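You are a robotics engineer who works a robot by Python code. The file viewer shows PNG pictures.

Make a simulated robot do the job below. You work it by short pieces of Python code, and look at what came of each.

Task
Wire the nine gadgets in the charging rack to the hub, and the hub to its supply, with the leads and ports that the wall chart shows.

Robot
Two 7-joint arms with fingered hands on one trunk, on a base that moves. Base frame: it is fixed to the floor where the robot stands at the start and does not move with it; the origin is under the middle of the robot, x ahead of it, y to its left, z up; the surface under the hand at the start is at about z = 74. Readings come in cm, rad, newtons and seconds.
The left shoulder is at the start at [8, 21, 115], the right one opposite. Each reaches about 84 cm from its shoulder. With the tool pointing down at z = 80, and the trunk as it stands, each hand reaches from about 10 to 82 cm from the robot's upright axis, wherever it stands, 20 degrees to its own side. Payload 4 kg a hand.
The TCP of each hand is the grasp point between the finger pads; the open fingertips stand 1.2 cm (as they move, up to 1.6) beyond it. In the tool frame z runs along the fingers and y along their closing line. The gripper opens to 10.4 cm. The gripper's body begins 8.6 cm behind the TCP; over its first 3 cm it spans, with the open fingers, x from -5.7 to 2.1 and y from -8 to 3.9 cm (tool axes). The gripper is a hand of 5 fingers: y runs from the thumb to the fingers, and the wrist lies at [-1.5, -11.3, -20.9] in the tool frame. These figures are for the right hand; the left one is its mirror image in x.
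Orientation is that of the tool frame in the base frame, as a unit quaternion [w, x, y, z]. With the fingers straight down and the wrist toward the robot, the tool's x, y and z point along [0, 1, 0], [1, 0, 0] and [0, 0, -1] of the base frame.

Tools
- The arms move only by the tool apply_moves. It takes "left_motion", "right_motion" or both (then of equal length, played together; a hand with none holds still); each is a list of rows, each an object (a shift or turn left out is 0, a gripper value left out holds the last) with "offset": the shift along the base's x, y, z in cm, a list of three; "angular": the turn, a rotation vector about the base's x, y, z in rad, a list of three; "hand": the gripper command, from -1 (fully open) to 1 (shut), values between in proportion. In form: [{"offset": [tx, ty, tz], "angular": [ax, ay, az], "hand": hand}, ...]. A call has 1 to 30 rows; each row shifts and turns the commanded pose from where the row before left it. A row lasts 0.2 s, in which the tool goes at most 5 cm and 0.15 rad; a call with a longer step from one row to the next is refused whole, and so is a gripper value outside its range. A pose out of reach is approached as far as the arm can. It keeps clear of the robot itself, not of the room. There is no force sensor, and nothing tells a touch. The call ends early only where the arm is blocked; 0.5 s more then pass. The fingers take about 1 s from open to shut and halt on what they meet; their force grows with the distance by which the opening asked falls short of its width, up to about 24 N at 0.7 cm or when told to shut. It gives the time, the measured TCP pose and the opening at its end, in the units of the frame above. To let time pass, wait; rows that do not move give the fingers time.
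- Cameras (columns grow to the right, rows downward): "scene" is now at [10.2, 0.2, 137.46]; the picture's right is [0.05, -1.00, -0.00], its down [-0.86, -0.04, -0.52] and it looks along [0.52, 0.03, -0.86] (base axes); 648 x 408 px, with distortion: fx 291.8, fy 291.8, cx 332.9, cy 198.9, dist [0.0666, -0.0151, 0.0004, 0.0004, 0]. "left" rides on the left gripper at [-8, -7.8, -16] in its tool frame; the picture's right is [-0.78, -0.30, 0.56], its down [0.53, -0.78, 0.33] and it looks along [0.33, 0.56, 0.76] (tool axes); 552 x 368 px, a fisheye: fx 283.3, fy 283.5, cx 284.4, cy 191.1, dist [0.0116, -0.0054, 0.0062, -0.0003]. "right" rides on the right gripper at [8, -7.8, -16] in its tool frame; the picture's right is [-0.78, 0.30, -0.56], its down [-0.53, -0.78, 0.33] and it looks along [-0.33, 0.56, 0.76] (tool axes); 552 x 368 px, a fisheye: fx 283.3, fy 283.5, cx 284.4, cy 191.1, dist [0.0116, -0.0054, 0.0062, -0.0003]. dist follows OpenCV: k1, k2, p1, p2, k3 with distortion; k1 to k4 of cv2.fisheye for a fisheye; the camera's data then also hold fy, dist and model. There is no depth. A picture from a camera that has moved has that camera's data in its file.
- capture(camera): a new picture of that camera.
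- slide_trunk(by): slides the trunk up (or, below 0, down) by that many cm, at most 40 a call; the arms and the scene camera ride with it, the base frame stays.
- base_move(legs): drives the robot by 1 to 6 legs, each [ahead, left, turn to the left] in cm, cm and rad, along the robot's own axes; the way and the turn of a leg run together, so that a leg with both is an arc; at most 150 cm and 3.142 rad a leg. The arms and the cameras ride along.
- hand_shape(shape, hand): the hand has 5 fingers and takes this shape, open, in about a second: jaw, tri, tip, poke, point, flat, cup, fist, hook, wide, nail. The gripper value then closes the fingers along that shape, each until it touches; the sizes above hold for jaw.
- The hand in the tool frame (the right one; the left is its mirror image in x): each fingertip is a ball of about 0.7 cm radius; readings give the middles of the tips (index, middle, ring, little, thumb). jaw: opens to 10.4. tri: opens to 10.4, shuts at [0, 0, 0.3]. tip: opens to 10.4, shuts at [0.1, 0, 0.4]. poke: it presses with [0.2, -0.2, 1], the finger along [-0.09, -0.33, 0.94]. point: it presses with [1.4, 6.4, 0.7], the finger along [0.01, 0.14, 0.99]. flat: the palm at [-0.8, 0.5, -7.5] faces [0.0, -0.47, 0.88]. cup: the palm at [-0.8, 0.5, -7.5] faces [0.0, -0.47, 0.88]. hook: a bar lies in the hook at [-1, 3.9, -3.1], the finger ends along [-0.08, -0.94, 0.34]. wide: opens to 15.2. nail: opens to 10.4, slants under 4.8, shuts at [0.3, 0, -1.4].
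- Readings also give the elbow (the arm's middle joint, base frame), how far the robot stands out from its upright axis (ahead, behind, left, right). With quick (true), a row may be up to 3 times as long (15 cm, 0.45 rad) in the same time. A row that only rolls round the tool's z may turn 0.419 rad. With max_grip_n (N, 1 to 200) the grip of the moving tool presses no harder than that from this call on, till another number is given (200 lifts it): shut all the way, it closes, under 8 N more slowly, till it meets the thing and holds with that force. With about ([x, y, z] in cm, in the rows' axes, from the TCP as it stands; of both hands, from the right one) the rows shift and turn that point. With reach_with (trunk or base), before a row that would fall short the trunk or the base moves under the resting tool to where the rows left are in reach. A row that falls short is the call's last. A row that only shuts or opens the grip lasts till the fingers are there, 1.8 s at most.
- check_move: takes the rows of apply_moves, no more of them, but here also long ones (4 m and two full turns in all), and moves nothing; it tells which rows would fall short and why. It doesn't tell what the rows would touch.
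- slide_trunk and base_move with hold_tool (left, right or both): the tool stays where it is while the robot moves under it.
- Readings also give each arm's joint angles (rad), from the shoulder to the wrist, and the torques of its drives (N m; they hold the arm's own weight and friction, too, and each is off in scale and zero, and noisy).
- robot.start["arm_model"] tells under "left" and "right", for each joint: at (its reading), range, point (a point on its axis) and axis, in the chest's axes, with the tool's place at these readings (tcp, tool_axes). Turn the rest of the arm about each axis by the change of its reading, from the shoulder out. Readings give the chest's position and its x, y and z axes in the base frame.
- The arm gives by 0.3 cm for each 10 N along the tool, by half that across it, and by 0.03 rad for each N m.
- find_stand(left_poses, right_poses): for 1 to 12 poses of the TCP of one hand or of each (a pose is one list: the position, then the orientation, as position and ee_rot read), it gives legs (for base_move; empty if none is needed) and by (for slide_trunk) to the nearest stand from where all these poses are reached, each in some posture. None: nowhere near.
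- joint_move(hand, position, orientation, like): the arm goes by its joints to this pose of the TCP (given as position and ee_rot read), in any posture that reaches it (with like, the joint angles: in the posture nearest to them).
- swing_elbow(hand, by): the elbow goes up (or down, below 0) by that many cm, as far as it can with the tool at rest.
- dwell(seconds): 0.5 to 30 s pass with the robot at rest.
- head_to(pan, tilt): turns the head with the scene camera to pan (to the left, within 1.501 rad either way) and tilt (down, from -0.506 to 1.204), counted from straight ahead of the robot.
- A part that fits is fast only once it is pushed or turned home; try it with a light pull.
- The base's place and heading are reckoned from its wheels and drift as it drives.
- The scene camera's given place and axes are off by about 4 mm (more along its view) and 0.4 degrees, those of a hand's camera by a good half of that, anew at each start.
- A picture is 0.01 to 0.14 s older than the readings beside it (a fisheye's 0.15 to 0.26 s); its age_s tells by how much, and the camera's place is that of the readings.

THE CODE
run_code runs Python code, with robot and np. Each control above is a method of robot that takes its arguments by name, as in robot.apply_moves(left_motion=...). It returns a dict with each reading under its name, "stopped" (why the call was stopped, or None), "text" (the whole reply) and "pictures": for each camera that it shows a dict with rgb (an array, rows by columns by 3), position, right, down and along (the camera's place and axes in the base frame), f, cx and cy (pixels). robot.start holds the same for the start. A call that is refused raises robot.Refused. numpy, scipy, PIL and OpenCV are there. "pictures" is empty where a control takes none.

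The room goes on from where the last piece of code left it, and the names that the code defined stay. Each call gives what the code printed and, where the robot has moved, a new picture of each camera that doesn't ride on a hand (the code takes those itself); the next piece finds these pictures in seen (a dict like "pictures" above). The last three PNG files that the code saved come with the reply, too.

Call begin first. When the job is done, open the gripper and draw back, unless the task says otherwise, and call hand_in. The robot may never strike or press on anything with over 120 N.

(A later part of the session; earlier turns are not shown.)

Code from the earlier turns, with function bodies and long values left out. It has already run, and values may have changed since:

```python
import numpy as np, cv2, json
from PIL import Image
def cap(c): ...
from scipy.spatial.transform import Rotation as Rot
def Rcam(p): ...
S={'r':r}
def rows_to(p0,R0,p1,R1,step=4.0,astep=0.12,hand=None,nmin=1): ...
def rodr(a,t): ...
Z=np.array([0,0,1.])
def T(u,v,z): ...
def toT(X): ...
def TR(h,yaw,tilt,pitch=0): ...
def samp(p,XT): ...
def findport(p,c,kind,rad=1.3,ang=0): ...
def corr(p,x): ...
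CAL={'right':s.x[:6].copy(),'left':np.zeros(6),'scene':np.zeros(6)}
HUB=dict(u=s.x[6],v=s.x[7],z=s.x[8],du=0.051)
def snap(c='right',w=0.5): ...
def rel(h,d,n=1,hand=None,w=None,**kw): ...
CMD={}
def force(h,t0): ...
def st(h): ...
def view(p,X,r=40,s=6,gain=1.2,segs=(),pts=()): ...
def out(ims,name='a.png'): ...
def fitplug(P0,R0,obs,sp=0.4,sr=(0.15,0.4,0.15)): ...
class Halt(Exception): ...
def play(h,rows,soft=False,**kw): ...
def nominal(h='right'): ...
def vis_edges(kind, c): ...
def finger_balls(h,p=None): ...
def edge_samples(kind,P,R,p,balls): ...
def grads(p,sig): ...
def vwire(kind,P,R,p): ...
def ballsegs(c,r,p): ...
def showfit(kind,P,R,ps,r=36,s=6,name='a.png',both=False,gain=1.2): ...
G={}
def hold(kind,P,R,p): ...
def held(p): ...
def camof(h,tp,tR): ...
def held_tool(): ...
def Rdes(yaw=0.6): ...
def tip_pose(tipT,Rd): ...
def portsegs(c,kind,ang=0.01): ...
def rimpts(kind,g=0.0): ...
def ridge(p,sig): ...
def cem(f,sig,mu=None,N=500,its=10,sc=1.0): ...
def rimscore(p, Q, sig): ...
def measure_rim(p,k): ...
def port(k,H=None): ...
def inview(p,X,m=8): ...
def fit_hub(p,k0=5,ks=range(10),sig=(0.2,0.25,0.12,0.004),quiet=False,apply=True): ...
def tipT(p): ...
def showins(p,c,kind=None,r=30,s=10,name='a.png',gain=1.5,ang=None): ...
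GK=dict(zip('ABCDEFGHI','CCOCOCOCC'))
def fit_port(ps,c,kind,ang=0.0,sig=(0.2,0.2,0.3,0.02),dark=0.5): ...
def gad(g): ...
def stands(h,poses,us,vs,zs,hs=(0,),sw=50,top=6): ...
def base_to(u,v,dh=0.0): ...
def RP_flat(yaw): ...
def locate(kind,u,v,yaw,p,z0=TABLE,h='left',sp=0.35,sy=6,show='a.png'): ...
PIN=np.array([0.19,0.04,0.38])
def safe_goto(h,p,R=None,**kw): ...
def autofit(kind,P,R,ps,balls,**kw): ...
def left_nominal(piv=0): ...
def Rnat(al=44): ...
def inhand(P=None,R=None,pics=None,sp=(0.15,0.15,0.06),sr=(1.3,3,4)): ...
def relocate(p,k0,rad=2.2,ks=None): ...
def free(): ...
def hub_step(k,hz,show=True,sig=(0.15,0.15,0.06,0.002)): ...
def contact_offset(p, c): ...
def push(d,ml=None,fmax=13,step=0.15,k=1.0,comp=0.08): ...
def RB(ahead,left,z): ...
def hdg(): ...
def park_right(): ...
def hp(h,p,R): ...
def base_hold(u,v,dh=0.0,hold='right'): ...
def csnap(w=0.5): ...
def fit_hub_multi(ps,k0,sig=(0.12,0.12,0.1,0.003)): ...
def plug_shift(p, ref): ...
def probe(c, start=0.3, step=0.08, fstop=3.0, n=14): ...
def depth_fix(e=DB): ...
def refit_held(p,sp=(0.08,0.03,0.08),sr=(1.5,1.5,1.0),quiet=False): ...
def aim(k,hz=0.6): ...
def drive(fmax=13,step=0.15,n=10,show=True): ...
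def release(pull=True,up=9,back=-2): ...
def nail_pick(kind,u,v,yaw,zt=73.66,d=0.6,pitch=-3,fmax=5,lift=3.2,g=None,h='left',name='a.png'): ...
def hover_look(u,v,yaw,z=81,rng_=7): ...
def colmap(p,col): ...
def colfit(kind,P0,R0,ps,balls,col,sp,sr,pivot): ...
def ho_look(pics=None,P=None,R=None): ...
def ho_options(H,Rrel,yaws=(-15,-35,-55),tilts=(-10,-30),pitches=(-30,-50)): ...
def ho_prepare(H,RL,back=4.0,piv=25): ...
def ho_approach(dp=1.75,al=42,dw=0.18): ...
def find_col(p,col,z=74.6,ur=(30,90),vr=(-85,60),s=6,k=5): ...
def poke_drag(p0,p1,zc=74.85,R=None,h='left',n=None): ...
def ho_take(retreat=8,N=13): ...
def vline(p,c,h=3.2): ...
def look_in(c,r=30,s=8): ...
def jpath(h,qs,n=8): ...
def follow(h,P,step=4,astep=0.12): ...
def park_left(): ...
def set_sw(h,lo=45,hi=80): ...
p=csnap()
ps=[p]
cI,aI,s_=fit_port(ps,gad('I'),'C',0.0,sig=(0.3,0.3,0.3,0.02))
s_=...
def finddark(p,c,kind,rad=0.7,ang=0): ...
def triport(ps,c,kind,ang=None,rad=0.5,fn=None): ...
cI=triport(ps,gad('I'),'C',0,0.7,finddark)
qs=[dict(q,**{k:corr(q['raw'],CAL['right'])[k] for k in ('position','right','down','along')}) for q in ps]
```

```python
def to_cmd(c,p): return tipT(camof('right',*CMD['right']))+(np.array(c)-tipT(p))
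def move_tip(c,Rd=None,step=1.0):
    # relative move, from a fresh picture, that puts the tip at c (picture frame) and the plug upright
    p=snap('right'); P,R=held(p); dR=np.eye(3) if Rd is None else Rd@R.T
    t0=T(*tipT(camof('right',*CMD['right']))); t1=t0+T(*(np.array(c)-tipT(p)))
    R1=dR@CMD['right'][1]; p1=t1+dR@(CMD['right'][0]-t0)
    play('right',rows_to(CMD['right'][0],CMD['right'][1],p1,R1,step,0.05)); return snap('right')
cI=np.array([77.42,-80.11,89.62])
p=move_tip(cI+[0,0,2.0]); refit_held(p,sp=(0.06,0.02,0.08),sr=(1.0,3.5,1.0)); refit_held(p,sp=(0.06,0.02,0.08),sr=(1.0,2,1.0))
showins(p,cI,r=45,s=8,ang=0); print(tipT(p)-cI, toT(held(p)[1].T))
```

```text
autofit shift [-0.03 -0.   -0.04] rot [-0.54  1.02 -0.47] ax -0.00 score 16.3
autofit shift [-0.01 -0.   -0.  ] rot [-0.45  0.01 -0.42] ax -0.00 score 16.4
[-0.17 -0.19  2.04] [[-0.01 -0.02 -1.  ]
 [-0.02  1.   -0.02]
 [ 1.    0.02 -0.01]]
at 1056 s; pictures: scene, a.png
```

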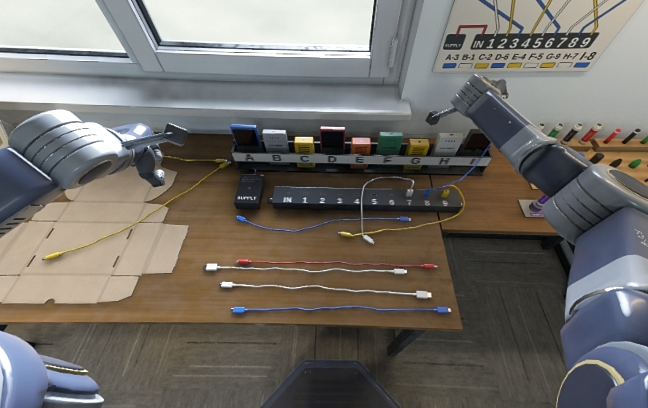

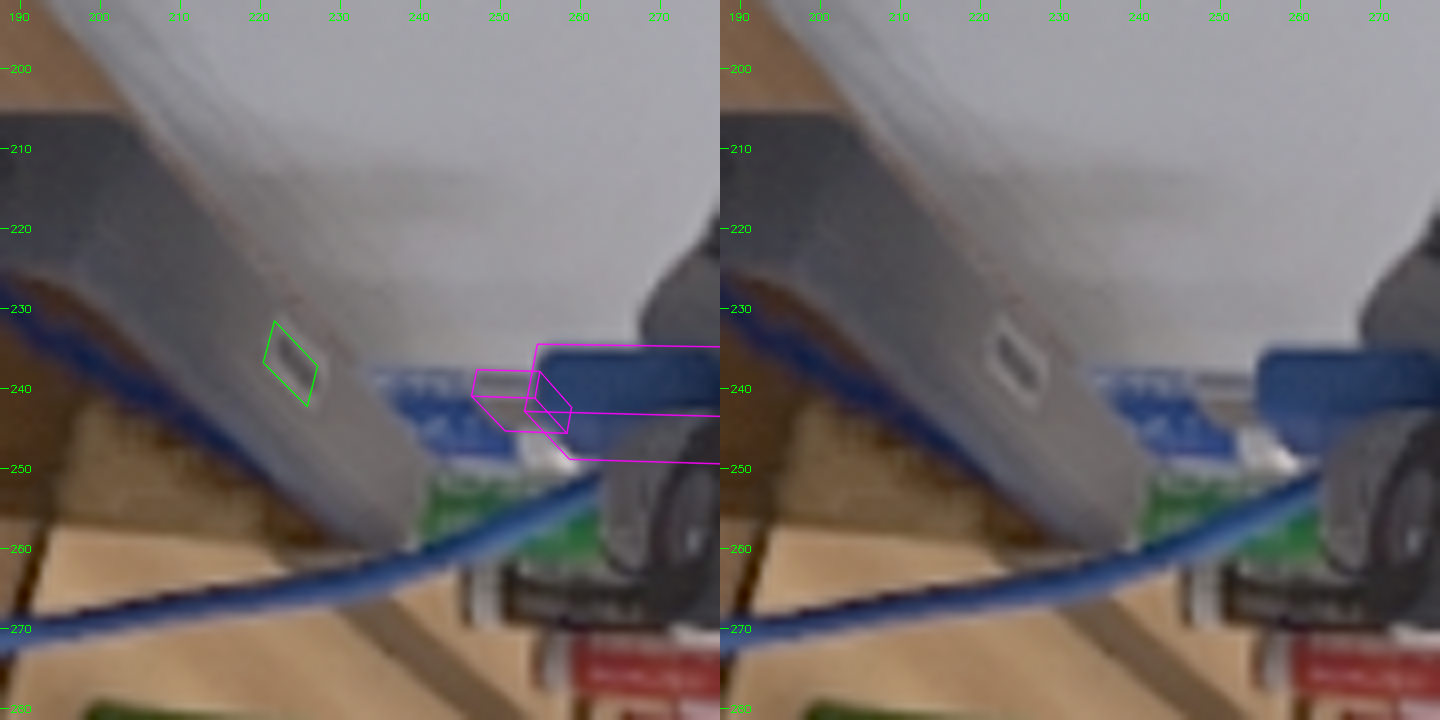

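```python
def probe2(c,kind,fn=None,start=0.3,step=0.1,fstop=2.5,n=9,ang=0,bias=(0,0,0),hz=0.7,Rd=None):
    p=move_tip(np.array(c)+[0,0,hz],Rd); refit_held(p,sp=(0.06,0.02,0.08),sr=(0.5,2,0.5))
    q,sc=(fn or finddark)(p,c,kind,0.3,ang); print('local',q-c,round(sc)); S['pre']=p
    cc=to_cmd(q+bias,p); log=probe(cc,start=start,step=step,fstop=fstop,n=n)
    l=S['last']; P,R=held(p); X=T(*q)+Z*0.6
    out([view(p,X,26,12,1.5,segs=[(vwire(G['kind'],P,R,p),(255,0,255)),(portsegs(q,kind,ang),(0,255,0))]),view(l,T(*cc)+Z*0.6,26,12,1.6)]); return q,cc
q,cc=probe2(cI,'C',Rd=Rdes(0))
```

```text
autofit shift [ 0.01 -0.   -0.01] rot [ 0.02 -0.58  0.01] ax -0.00 score 15.0
local [-0.04 -0.06  0.  ] 19
[[ 0.2   0.1   0.   -0.1  -0.2  -0.3  -0.4 ]
 [-0.14  0.17  0.23 -0.15 -0.4   0.99  3.47]
 [-0.25  0.38  0.75  0.75  0.5   0.75  1.25]
 [ 0.12 -0.12  0.38  0.38  0.38  0.62  0.5 ]]
at 1067 s; pictures: scene, a.png
```

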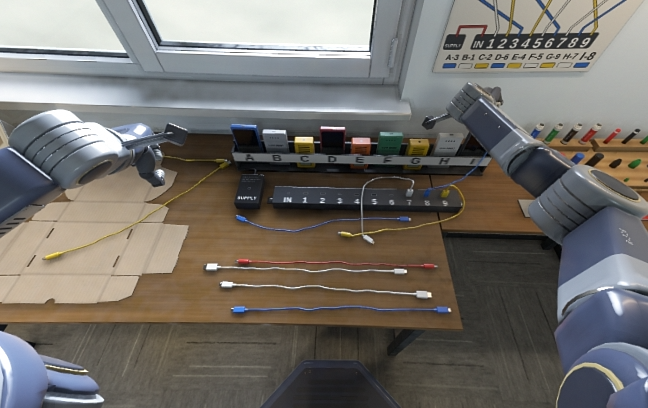

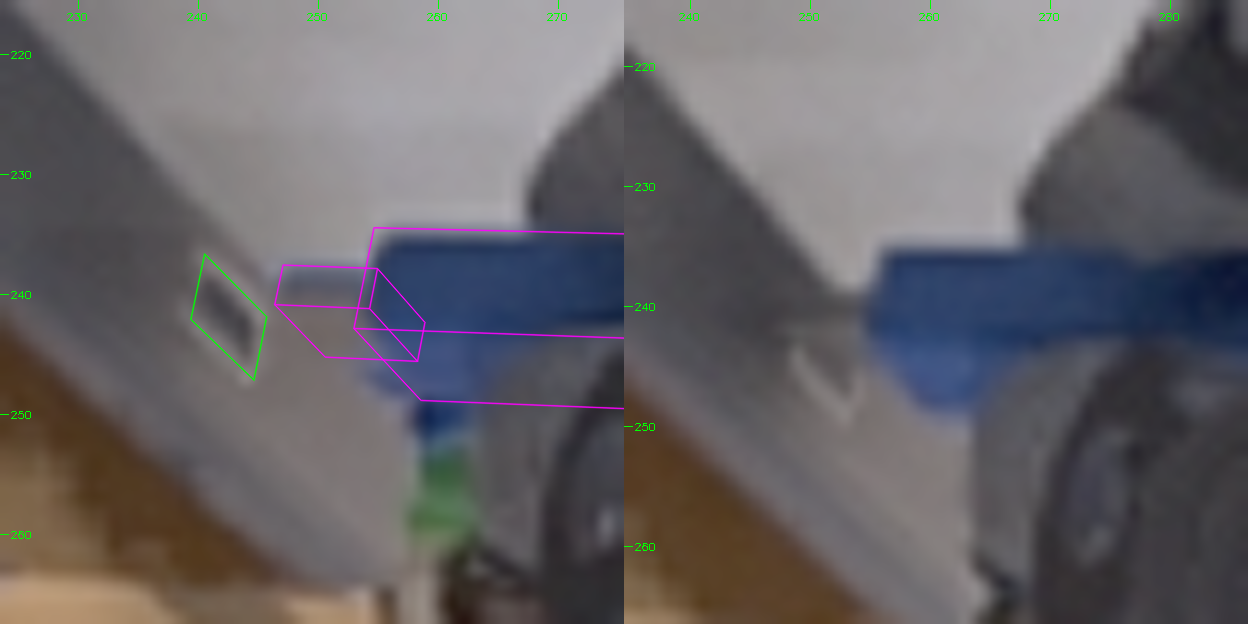

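```python
def picpose(q): return dict(q,**{k:corr(q['raw'],CAL['right'])[k] for k in ('position','right','down','along')})
def contact_fix(q):
    l=picpose(S['last']); sh=plug_shift(S['last'],S['ref']); t=T(*tipT(l)); d=np.linalg.norm(t-l['position'])
    t=toT(t+(l['right']*sh[0]+l['down']*sh[1])*d/283)
    o=toT(S['pre']['position']); r=(q-o); x=o+r*(t[2]-o[2])/r[2]; print('contact tip',t,'port there',x,'off',x-t); return x
x=contact_fix(q)
```

```text
contact tip [ 77.65 -80.07  89.53] port there [ 77.45 -80.35  89.53] off [-0.2  -0.28  0.  ]
at 1067 s; pictures: none, as the robot has not moved
```

```python
rel('right',(0,0,0.9),2)
q,cc=probe2([77.48,-80.38,89.5],'C'); x=contact_fix(q)
```

```text
autofit shift [0.01 0.   0.  ] rot [ 0.    0.14 -0.02] ax -0.00 score 13.8
local [ 0.27 -0.25  0.  ] 19
[[ 0.2   0.1   0.   -0.1 ]
 [ 0.82  0.86  1.67  3.01]
 [ 0.25  0.25  0.38  0.62]
 [ 0.38  0.    0.12  0.  ]]
contact tip [ 77.6  -80.62  89.54] port there [ 77.72 -80.55  89.54] off [0.12 0.06 0.  ]
at 1075 s; pictures: scene, a.png
```

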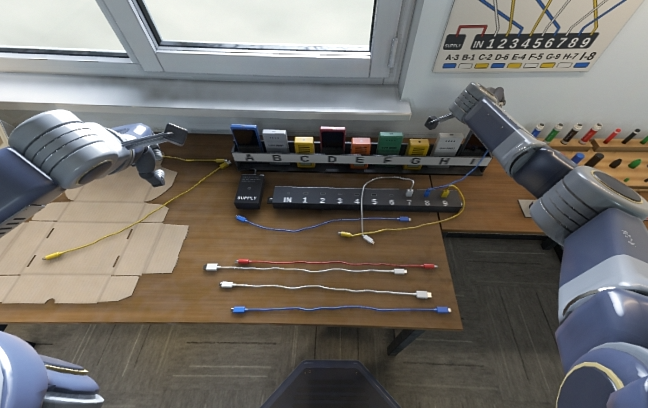

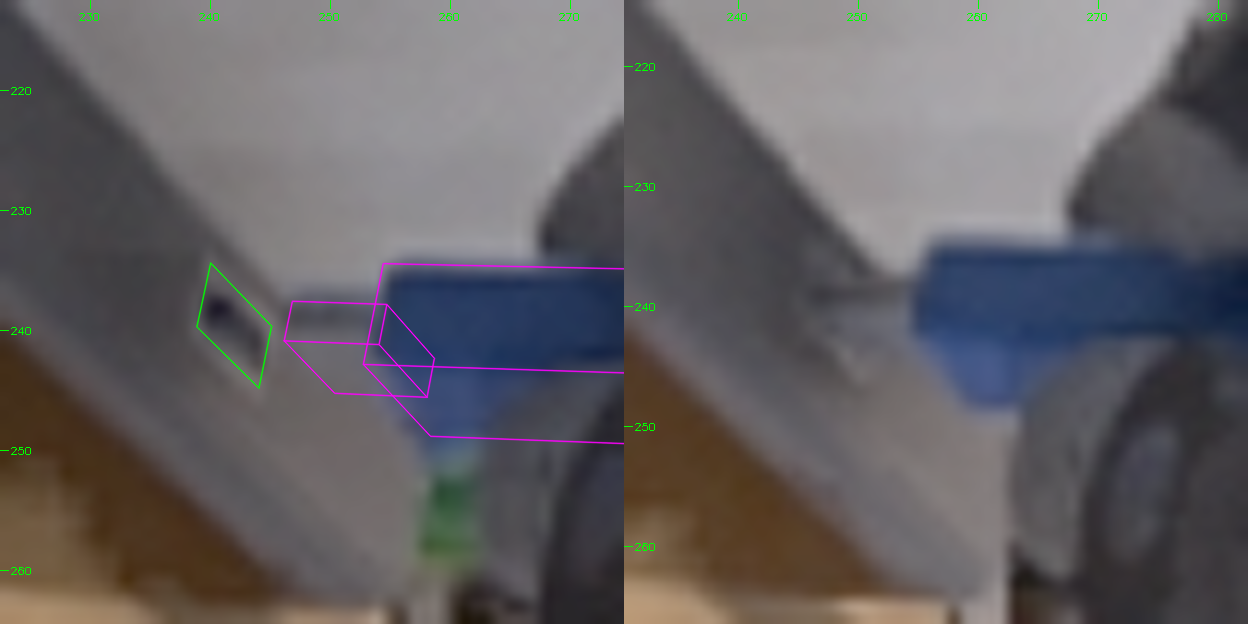

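```python
def avsnap(n=5):
    p=csnap(); a=p['rgb'].astype(np.float32)
    for i in range(n-1): a+=cap('right')['rgb']
    p['rgb']=(a/n+0.5).astype(np.uint8); return p
def look_in(c,r=24,s=10,gain=1.7):
    p=avsnap(); f=force('right',S['t0']); print('F',f,'thumb',S['r']['right_fingertips'][4],'idx',S['r']['right_fingertips'][0]); S['last']=p
    P,R=held(p); X=P+Z*0.5
    return view(p,X,r,s,gain,segs=[(np.array([[P+T(0.5,0.4,0),P+T(0.5,0.4,2.4)]]),(0,255,0))])
ims=[look_in(cc)]
for i in range(2):
    rel('right',(0,0,-0.12)); ims.append(look_in(cc))
out(ims)
```

```text
F [ 0.83 -0.17  2.75] thumb [-0.18, -1.13, 0.27] idx [0.09, 0.48, 0.34]
F [-0.06  0.29  4.15] thumb [-0.18, -1.13, 0.27] idx [0.09, 0.48, 0.34]
F [-0.09  0.2   5.33] thumb [-0.1, -1.01, 0.4] idx [0.08, 0.49, 0.5]
at 1077 s; pictures: scene, a.png
```

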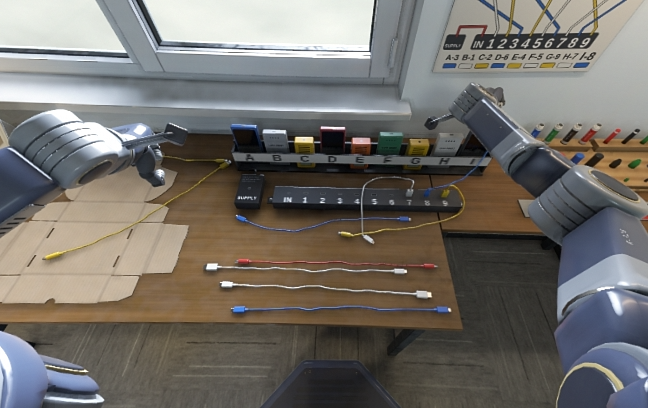

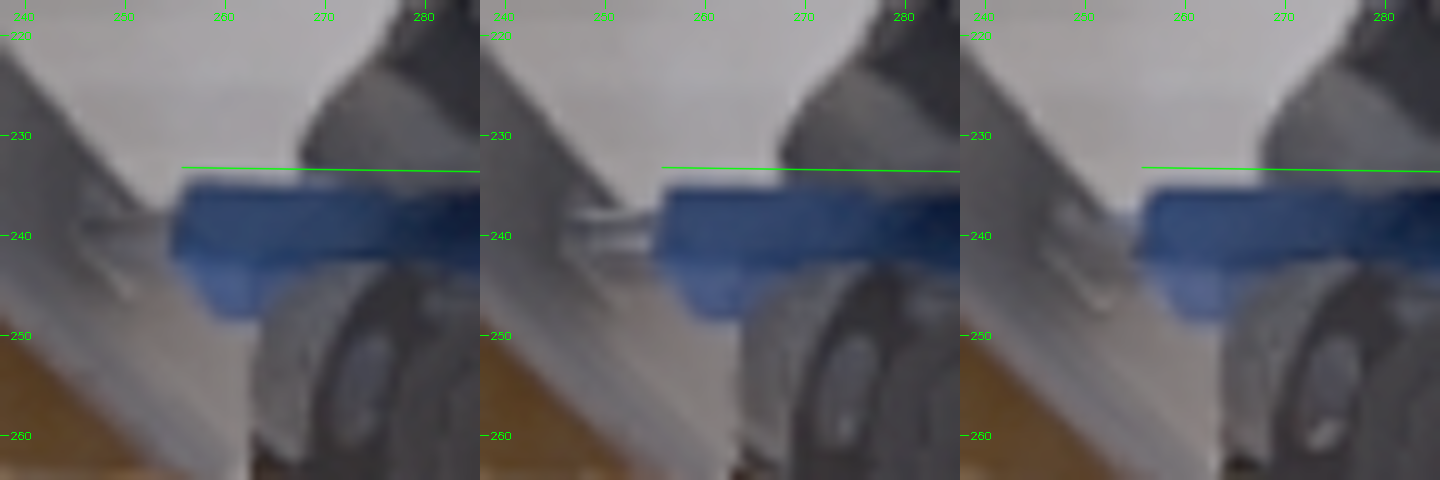

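```python
rel('right',(0,0,0.75)); rel('right',(-0.08,0.22,0)); rel('right',(0,0,-0.3)); ims=[look_in(cc)]
for i in range(3):
    rel('right',(0,0,-0.13)); ims.append(look_in(cc))
out([im[::1] for im in ims])
```

```text
F [0.21 0.17 2.  ] thumb [-0.04, -1.11, 0.28] idx [0.09, 0.52, 0.52]
F [ 0.64 -0.31  3.87] thumb [-0.12, -1.11, 0.3] idx [0.09, 0.52, 0.52]
F [ 1.24 -0.64  3.96] thumb [-0.22, -1.0, 0.29] idx [0.09, 0.52, 0.52]
F [-0.01 -0.09  5.6 ] thumb [-0.22, -1.0, 0.29] idx [0.09, 0.52, 0.52]
at 1082 s; pictures: scene, a.png
```

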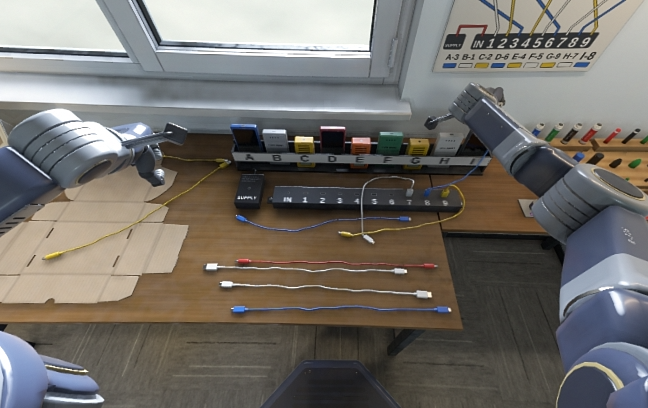

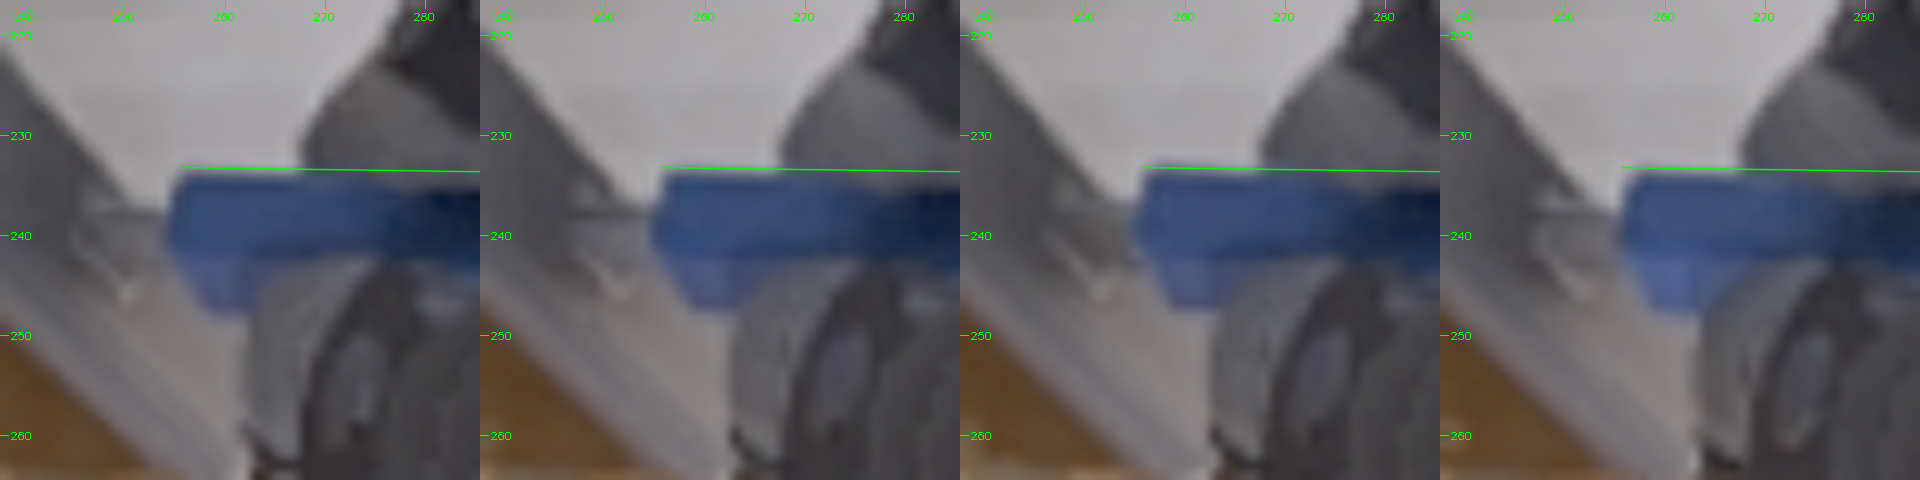

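```python
rel('right',(0,0,1.3),2); rel('right',(0.03,0.0,0)); rel('right',(0,0,-0.45)); ims=[look_in(cc,s=8)]
for i in range(5):
    rel('right',(0,0,-0.17)); ims.append(look_in(cc,s=8))
out([ims[:3],ims[3:]])
```

```text
F [ 0.23 -0.33 -0.82] thumb [-0.08, -1.15, 0.34] idx [0.09, 0.52, 0.52]
F [ 0.25 -0.13 -0.91] thumb [-0.08, -1.15, 0.34] idx [0.09, 0.52, 0.52]
F [0.49 0.52 0.71] thumb [-0.16, -1.18, 0.38] idx [0.16, 0.37, 0.39]
F [ 1.22 -0.32  2.18] thumb [-0.06, -1.01, 0.35] idx [0.29, 0.53, 0.46]
F [ 1.95 -0.39  2.41] thumb [-0.1, -1.14, 0.27] idx [0.21, 0.51, 0.38]
F [ 2.24 -1.69  4.74] thumb [-0.11, -0.93, 0.31] idx [0.23, 0.6, 0.51]
at 1090 s; pictures: scene, a.png
```

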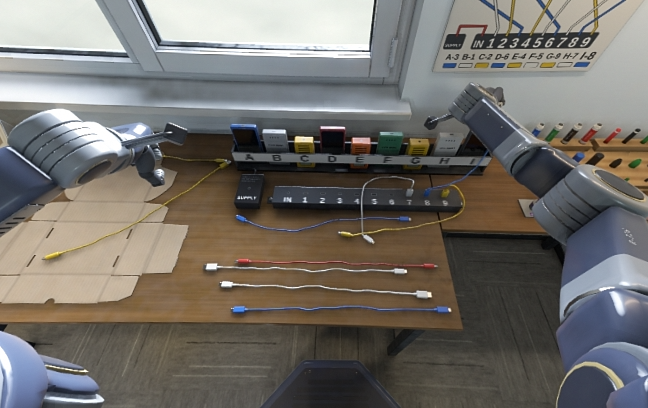

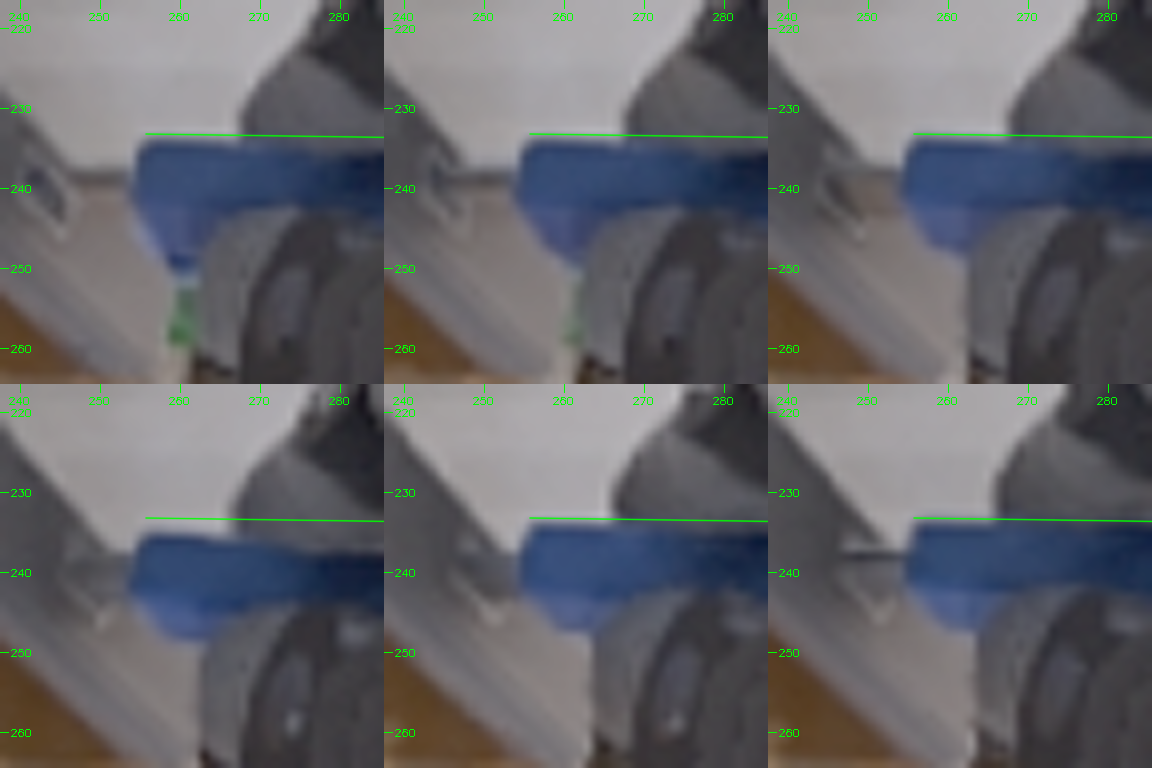

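```python
ims=[]
for i in range(6):
    rel('right',(-0.01,0,-0.13)); ims.append(look_in(cc,s=8))
    if force('right',S['t0'])[2]>9: break
ims+=[ims[0]*0]*(6-len(ims)); out([ims[:3],ims[3:]])
```

```text
F [ 1.4  -1.02  7.3 ] thumb [-0.19, -1.09, 0.29] idx [0.11, 0.54, 0.38]
F [ 0.47 -0.68  7.67] thumb [-0.19, -1.09, 0.29] idx [0.11, 0.54, 0.38]
F [ 1.25 -1.38  7.96] thumb [-0.19, -1.09, 0.29] idx [0.11, 0.54, 0.38]
F [ 1.03 -0.54  9.2 ] thumb [-0.19, -1.09, 0.29] idx [0.11, 0.54, 0.38]
at 1094 s; pictures: scene, a.png
```

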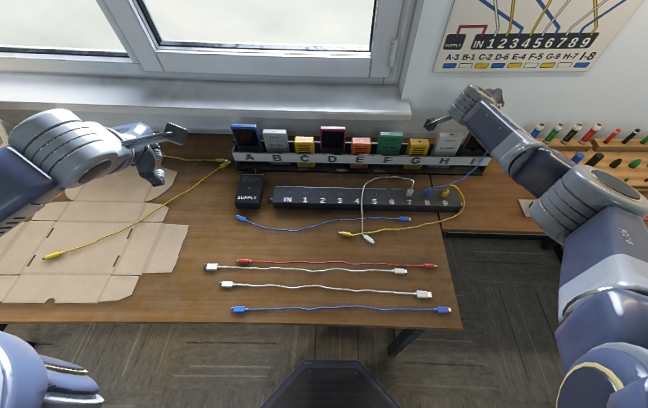

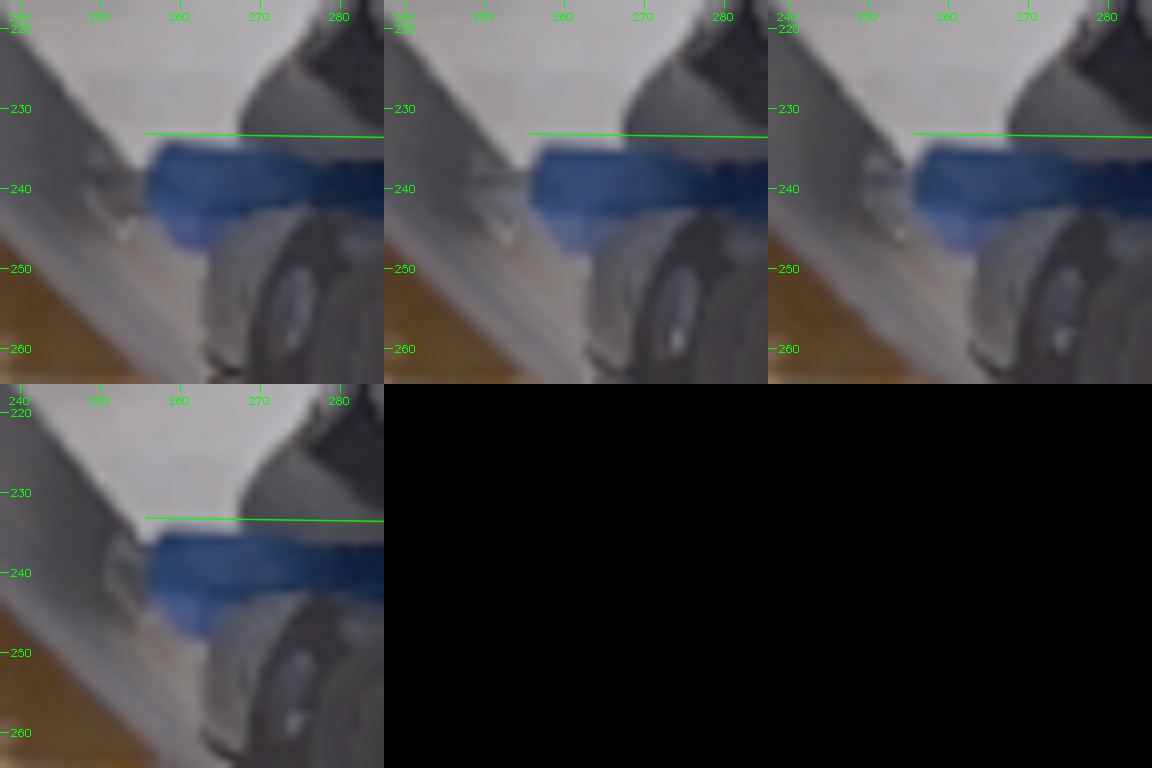

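```python
ims=[]
for i in range(6):
    rel('right',(0,0,-0.13)); ims.append(look_in(cc,s=6))
    if force('right',S['t0'])[2]>12.5: break
ims+=[ims[0]*0]*(6-len(ims)); out([ims[:3],ims[3:]])
```

```text
F [ 0.66 -0.48 10.31] thumb [-0.19, -1.09, 0.29] idx [0.11, 0.54, 0.38]
F [1.09 0.27 8.8 ] thumb [-0.19, -1.09, 0.29] idx [0.11, 0.54, 0.38]
F [ 1.24 -0.05  9.54] thumb [-0.19, -1.09, 0.29] idx [0.11, 0.54, 0.38]
F [ 0.75 -0.06 11.41] thumb [-0.19, -1.09, 0.29] idx [0.11, 0.54, 0.38]
F [ 0.22 -0.26 12.7 ] thumb [-0.05, -1.01, 0.34] idx [0.03, 0.43, 0.5]
at 1098 s; pictures: scene, a.png
```

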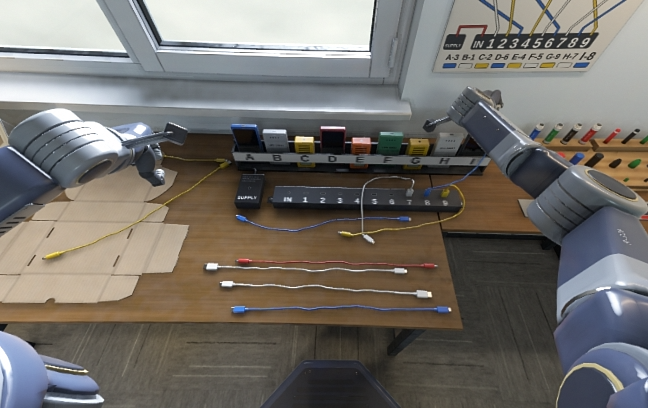

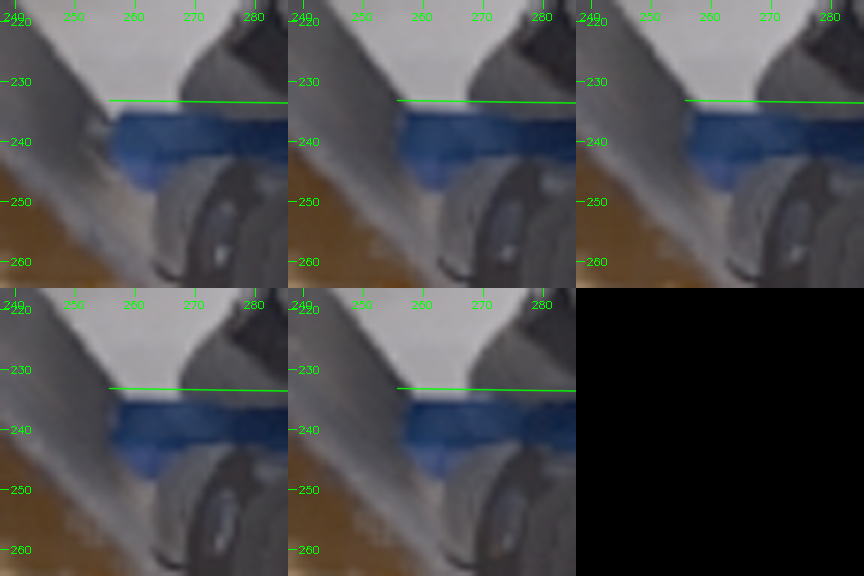

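```python
p=release(pull=False,up=8,back=-2); st('right'); DONE={'I'}
Image.fromarray(p['rgb']).resize((1104,736),Image.LANCZOS).save('b.png')
```

```text
pull [10.1, 9.0, 6.2, 4.5, -0.6]
right tcp [ 75.4  -78.47 101.88] q [ 0.55  1.33 -1.32  0.89  0.29 -1.16  0.42] elb [ 34.48 -75.57 115.57] sw 71 open 2.32
at 1108 s; pictures: scene, a.png, b.png
```

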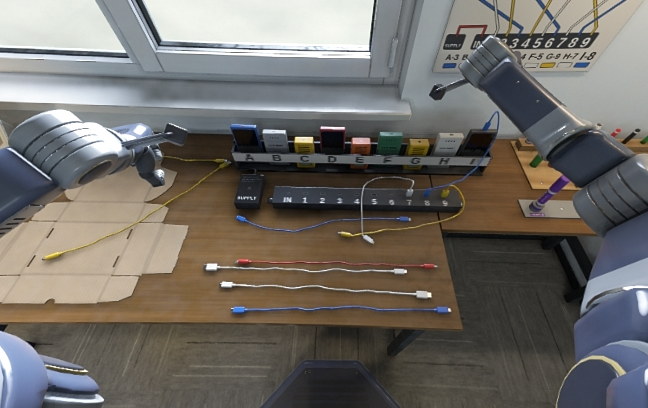

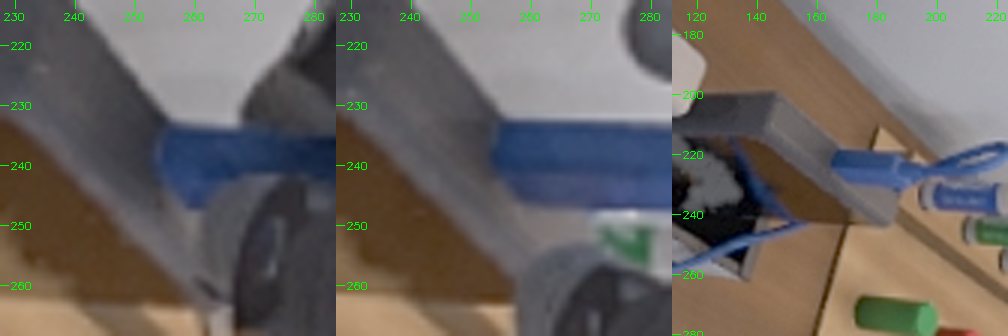

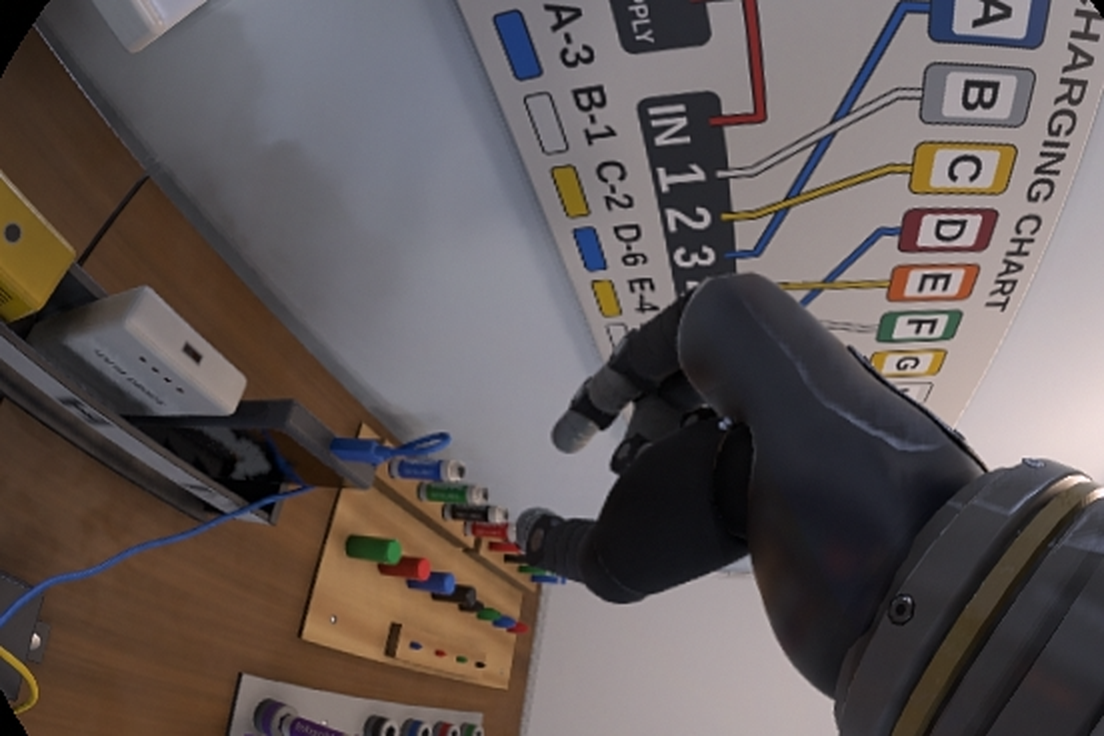

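```python
safe_goto('right',T(62,-72,106),step=3); park_right(); set_sw('right')
p=hover_look(52.3,-40,-8); set_sw('left'); p=snap('left'); print(find_col(p,'yellow',ur=(46,58),vr=(-48,-34)))
```

```text
right tcp [ 51.31 -67.94 105.99] q [ 1.49  1.09 -1.23  1.98  1.21 -1.13  0.23] elb [ 11.42 -84.93 108.52] sw 56 open 2.32
left tcp [ 53.82 -37.09  81.16] q [ 0.39  1.   -1.8   1.51  0.3  -1.11  1.36] elb [ 34.03  -5.27 107.25] sw 74 open 2.54
left tcp [ 53.79 -37.11  81.19] q [ 0.39  1.   -1.8   1.51  0.3  -1.11  1.36] elb [ 34.03  -5.27 107.25] sw 74 open 2.54
[(np.float64(51.8), np.float64(-41.6), 43)]
at 1118 s; pictures: scene, b.png
```

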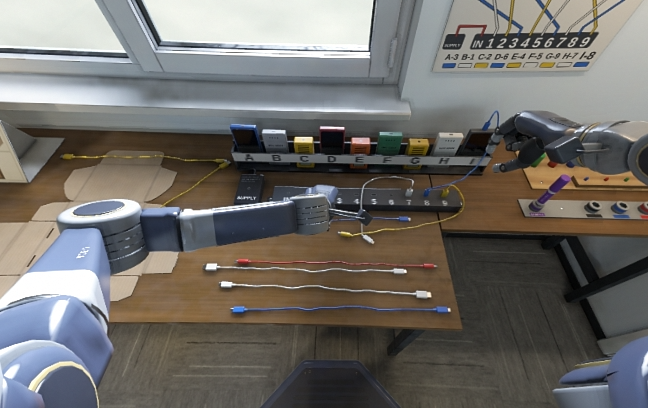

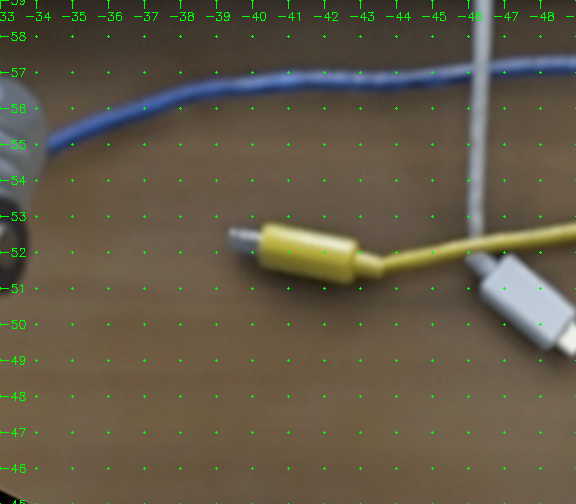

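```python
u,v,yw=locate('O',52.2,-40.3,-12,p,show='b.png')
nail_pick('O',u,v,yw,zt=73.25,d=0.7,g=0.58); st('left')
```

```text
plug at [ 52.23 -40.29  74.7 ] yaw -10.9 score 24.4
touch: lag 0.15 0.06 [-1.43  0.04  2.97] [74.73 74.65]
grip 0.78
lifted, opening 0.49
left tcp [ 52.03 -40.56  76.43] q [ 0.27  0.92 -1.83  1.38  0.2  -1.03  1.43] elb [ 33.6   -8.77 105.23] sw 73 open 0.49
at 1126 s; pictures: scene, b.png, a.png
```

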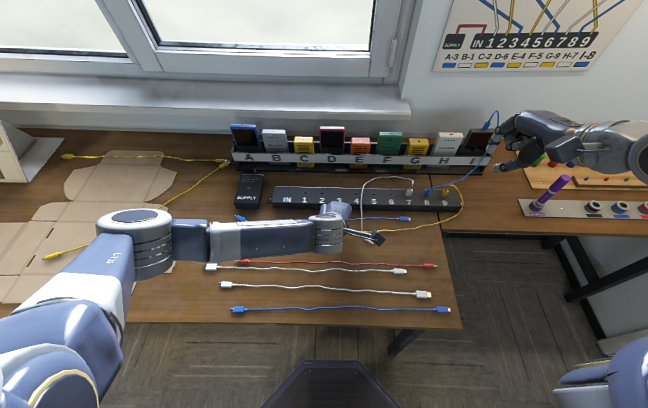

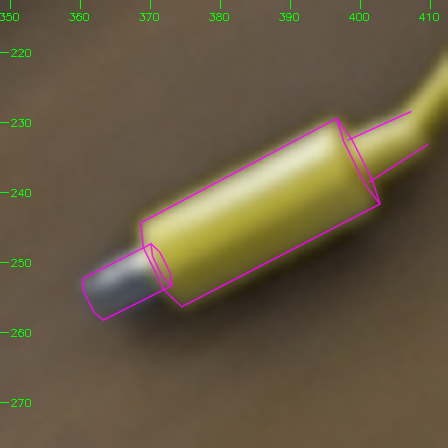

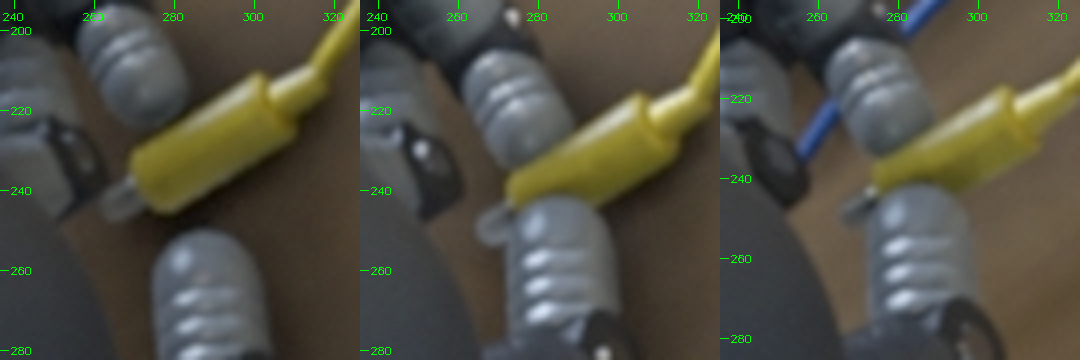

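```python
G['kind']='O'; G['col']='yellow'
ho_prepare(T(53,-39,86),TR('left',hdg()-20,-10,-35),piv=15)
```

```text
left tcp [ 52.86 -39.09  86.02] q [ 0.75  0.81 -2.07  1.68 -0.69 -0.81  1.84] elb [ 26.09  -0.44 103.15] sw 66 open 0.46
right tcp [ 54.41 -43.41  88.12] q [ 0.64  0.91 -1.26  1.16  1.47 -1.29  1.11] elb [ 28.78 -74.31 104.48] sw 55 open 2.58
score 16.8 in left tool [ 0.46 -0.19 -0.72] rot [-7.62 -8.3   8.54] ax -0.20 open 0.46
a [ 0.52  0.83 -0.19]
right {'lit': [49, -49, 87], 'litk': [48, -52, 90], 'idxk': [55, -50, 91], 'thb': [53, -45, 96], 'wrist': [47, -53, 109], 'cam': [57, -48, 108]}
at 1134 s; pictures: scene, a.png
```

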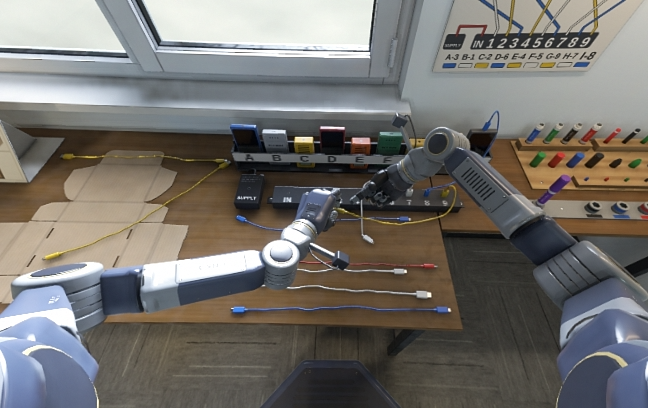

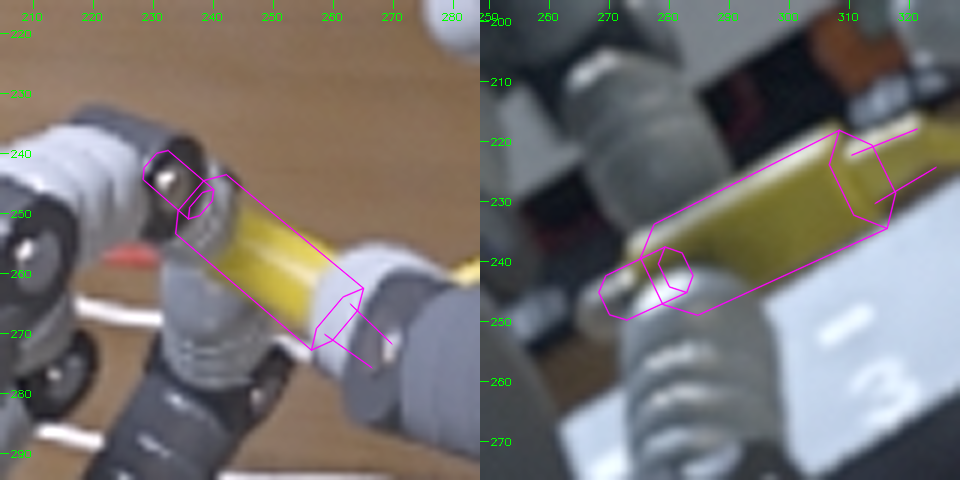

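```python
ho_approach(dp=1.6,al=42)
P1,R1=S['ho']; ho_look(P=P1,R=R1); P1,R1=S['ho']; pr_=S['pics'][0]
c=camof('right',np.zeros(3),np.eye(3)); Pt=c['position']+Rcam(c)@((P1-pr_['position'])@Rcam(pr_)); Rt=Rcam(c)@Rcam(pr_).T@R1
print('PIN in plug frame',(PIN-Pt)@Rt,'axis vs natural',Rnat(42).T@Rt[:,0])
```

```text
left opening 0.46
score 19.8 in left tool [ 0.63 -0.1  -0.58] rot [-7.47 -8.48  6.52] ax -0.26 open 0.46
PIN in plug frame [-1.82  0.02 -0.1 ] axis vs natural [ 1.   -0.03  0.  ]
at 1139 s; pictures: scene, b.png, a.png
```

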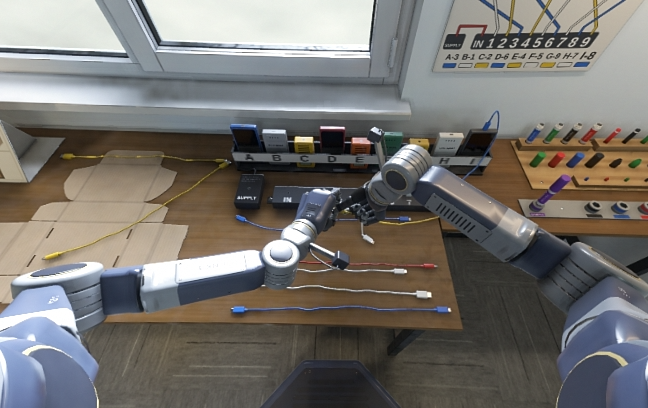

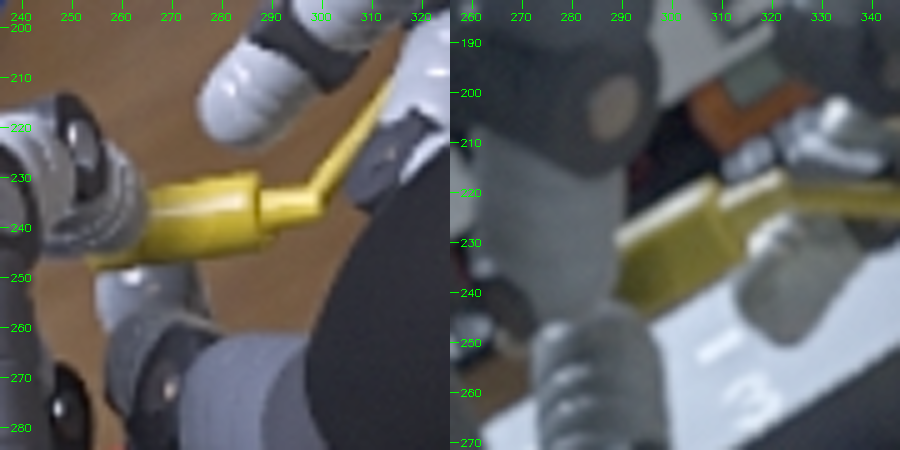

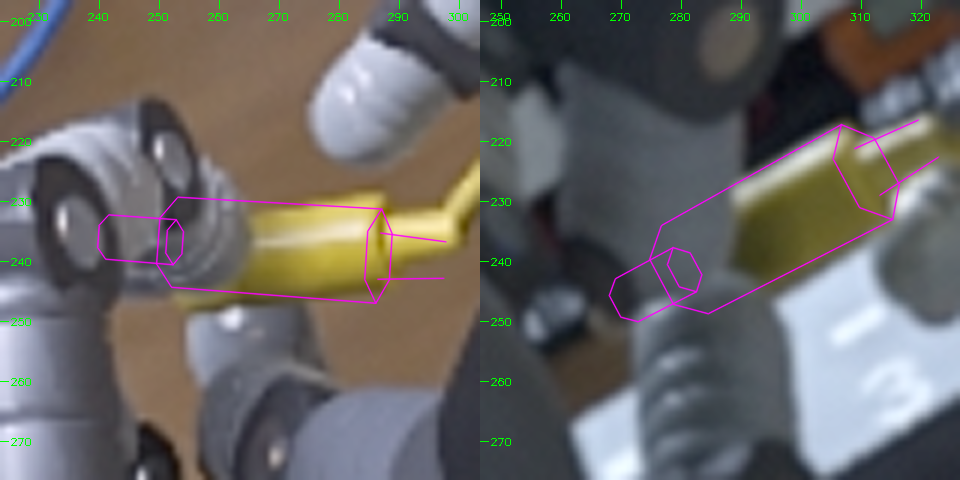

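```python
def ho_refine(sr=(0.1,10,5),pics=None):
    if pics is None: pl_=snap('left'); pr_=snap('right',0)
    else: pr_,pl_=pics
    balls=finger_balls('left')+finger_balls('right'); P1,R1=S['ho']; best=None
    for dy in (-10,0,10):
        R0=R1@rodr(np.array([0,1.,0]),np.radians(dy)); P0=P1-1.8*R1[:,0]+1.8*R0[:,0]
        P,R=autofit(G['kind'],P0,R0,[pr_,pl_],balls,sp=(0.15,0.12,0.12),sr=(sr[0],4,sr[2]),pivot=(-1.8,0,0),N=400,quiet=True,sax=0.12)
        if best is None or S['score']>best[0]: best=(S['score'],P,R,S['ax'])
    S['ax']=best[3]; P1,R1=best[1:3]; S['ho']=(P1,R1); S['pics']=(pr_,pl_); showfit(G['kind'],P1,R1,[pr_,pl_],r=40,s=6,gain=1.4)
    c=camof('right',np.zeros(3),np.eye(3)); Pt=c['position']+Rcam(c)@((P1-pr_['position'])@Rcam(pr_)); Rt=Rcam(c)@Rcam(pr_).T@R1
    print('score %.1f ax %.2f'%(best[0],best[3]),'PIN in plug frame',(PIN-Pt)@Rt,'axis vs natural',Rnat(42).T@Rt[:,0]); return (PIN-Pt)@Rt
e=ho_refine(pics=S['pics'])
```

```text
score 27.0 ax -0.17 PIN in plug frame [-1.8   0.01 -0.09] axis vs natural [ 0.98 -0.08 -0.19]
at 1139 s; pictures: a.png
```

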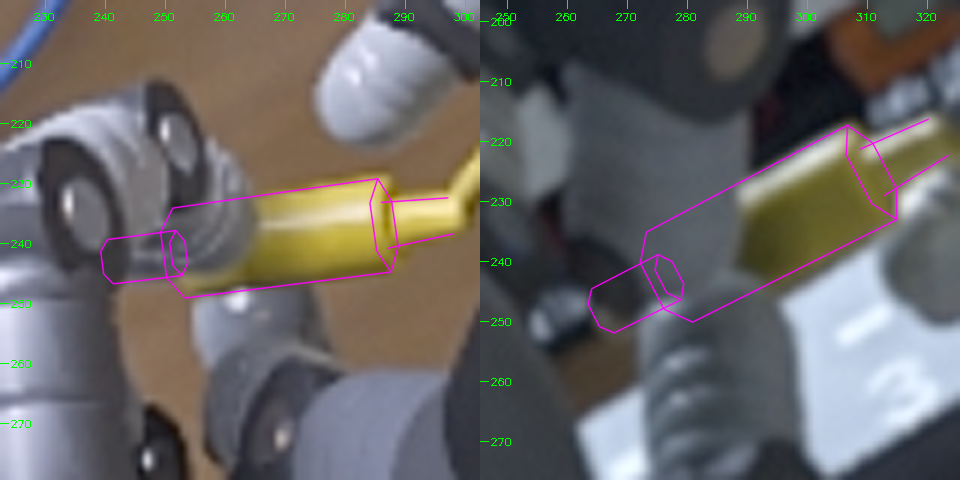

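```python
def ho_adjust(dp=1.75,al=42,dw=0.18):
    P1,R1=S['ho']; pr_=S['pics'][0]
    c=camof('right',*CMD['right']); M=Rcam(c)@Rcam(pr_).T; P1=c['position']+M@(P1-pr_['position']); R1=M@R1
    RR=R1@Rnat(al).T; t=P1-dp*R1[:,0]+dw*R1[:,1]-RR@PIN
    play('right',rows_to(CMD['right'][0],CMD['right'][1],t,RR,0.5,0.05)); S['dp']=dp; S['al']=al
ho_adjust(dp=1.7); e=ho_refine()
if S['r']['left_opening']>0.3 and abs(e[1]-0.15)<0.15: 
    import shutil; shutil.copy('a.png','b.png'); ho_take(N=13)
```

```text
score 18.1 ax -0.08 PIN in plug frame [-1.7   0.33  0.06] axis vs natural [ 1.   -0.05 -0.02]
at 1141 s; pictures: scene, a.png
```

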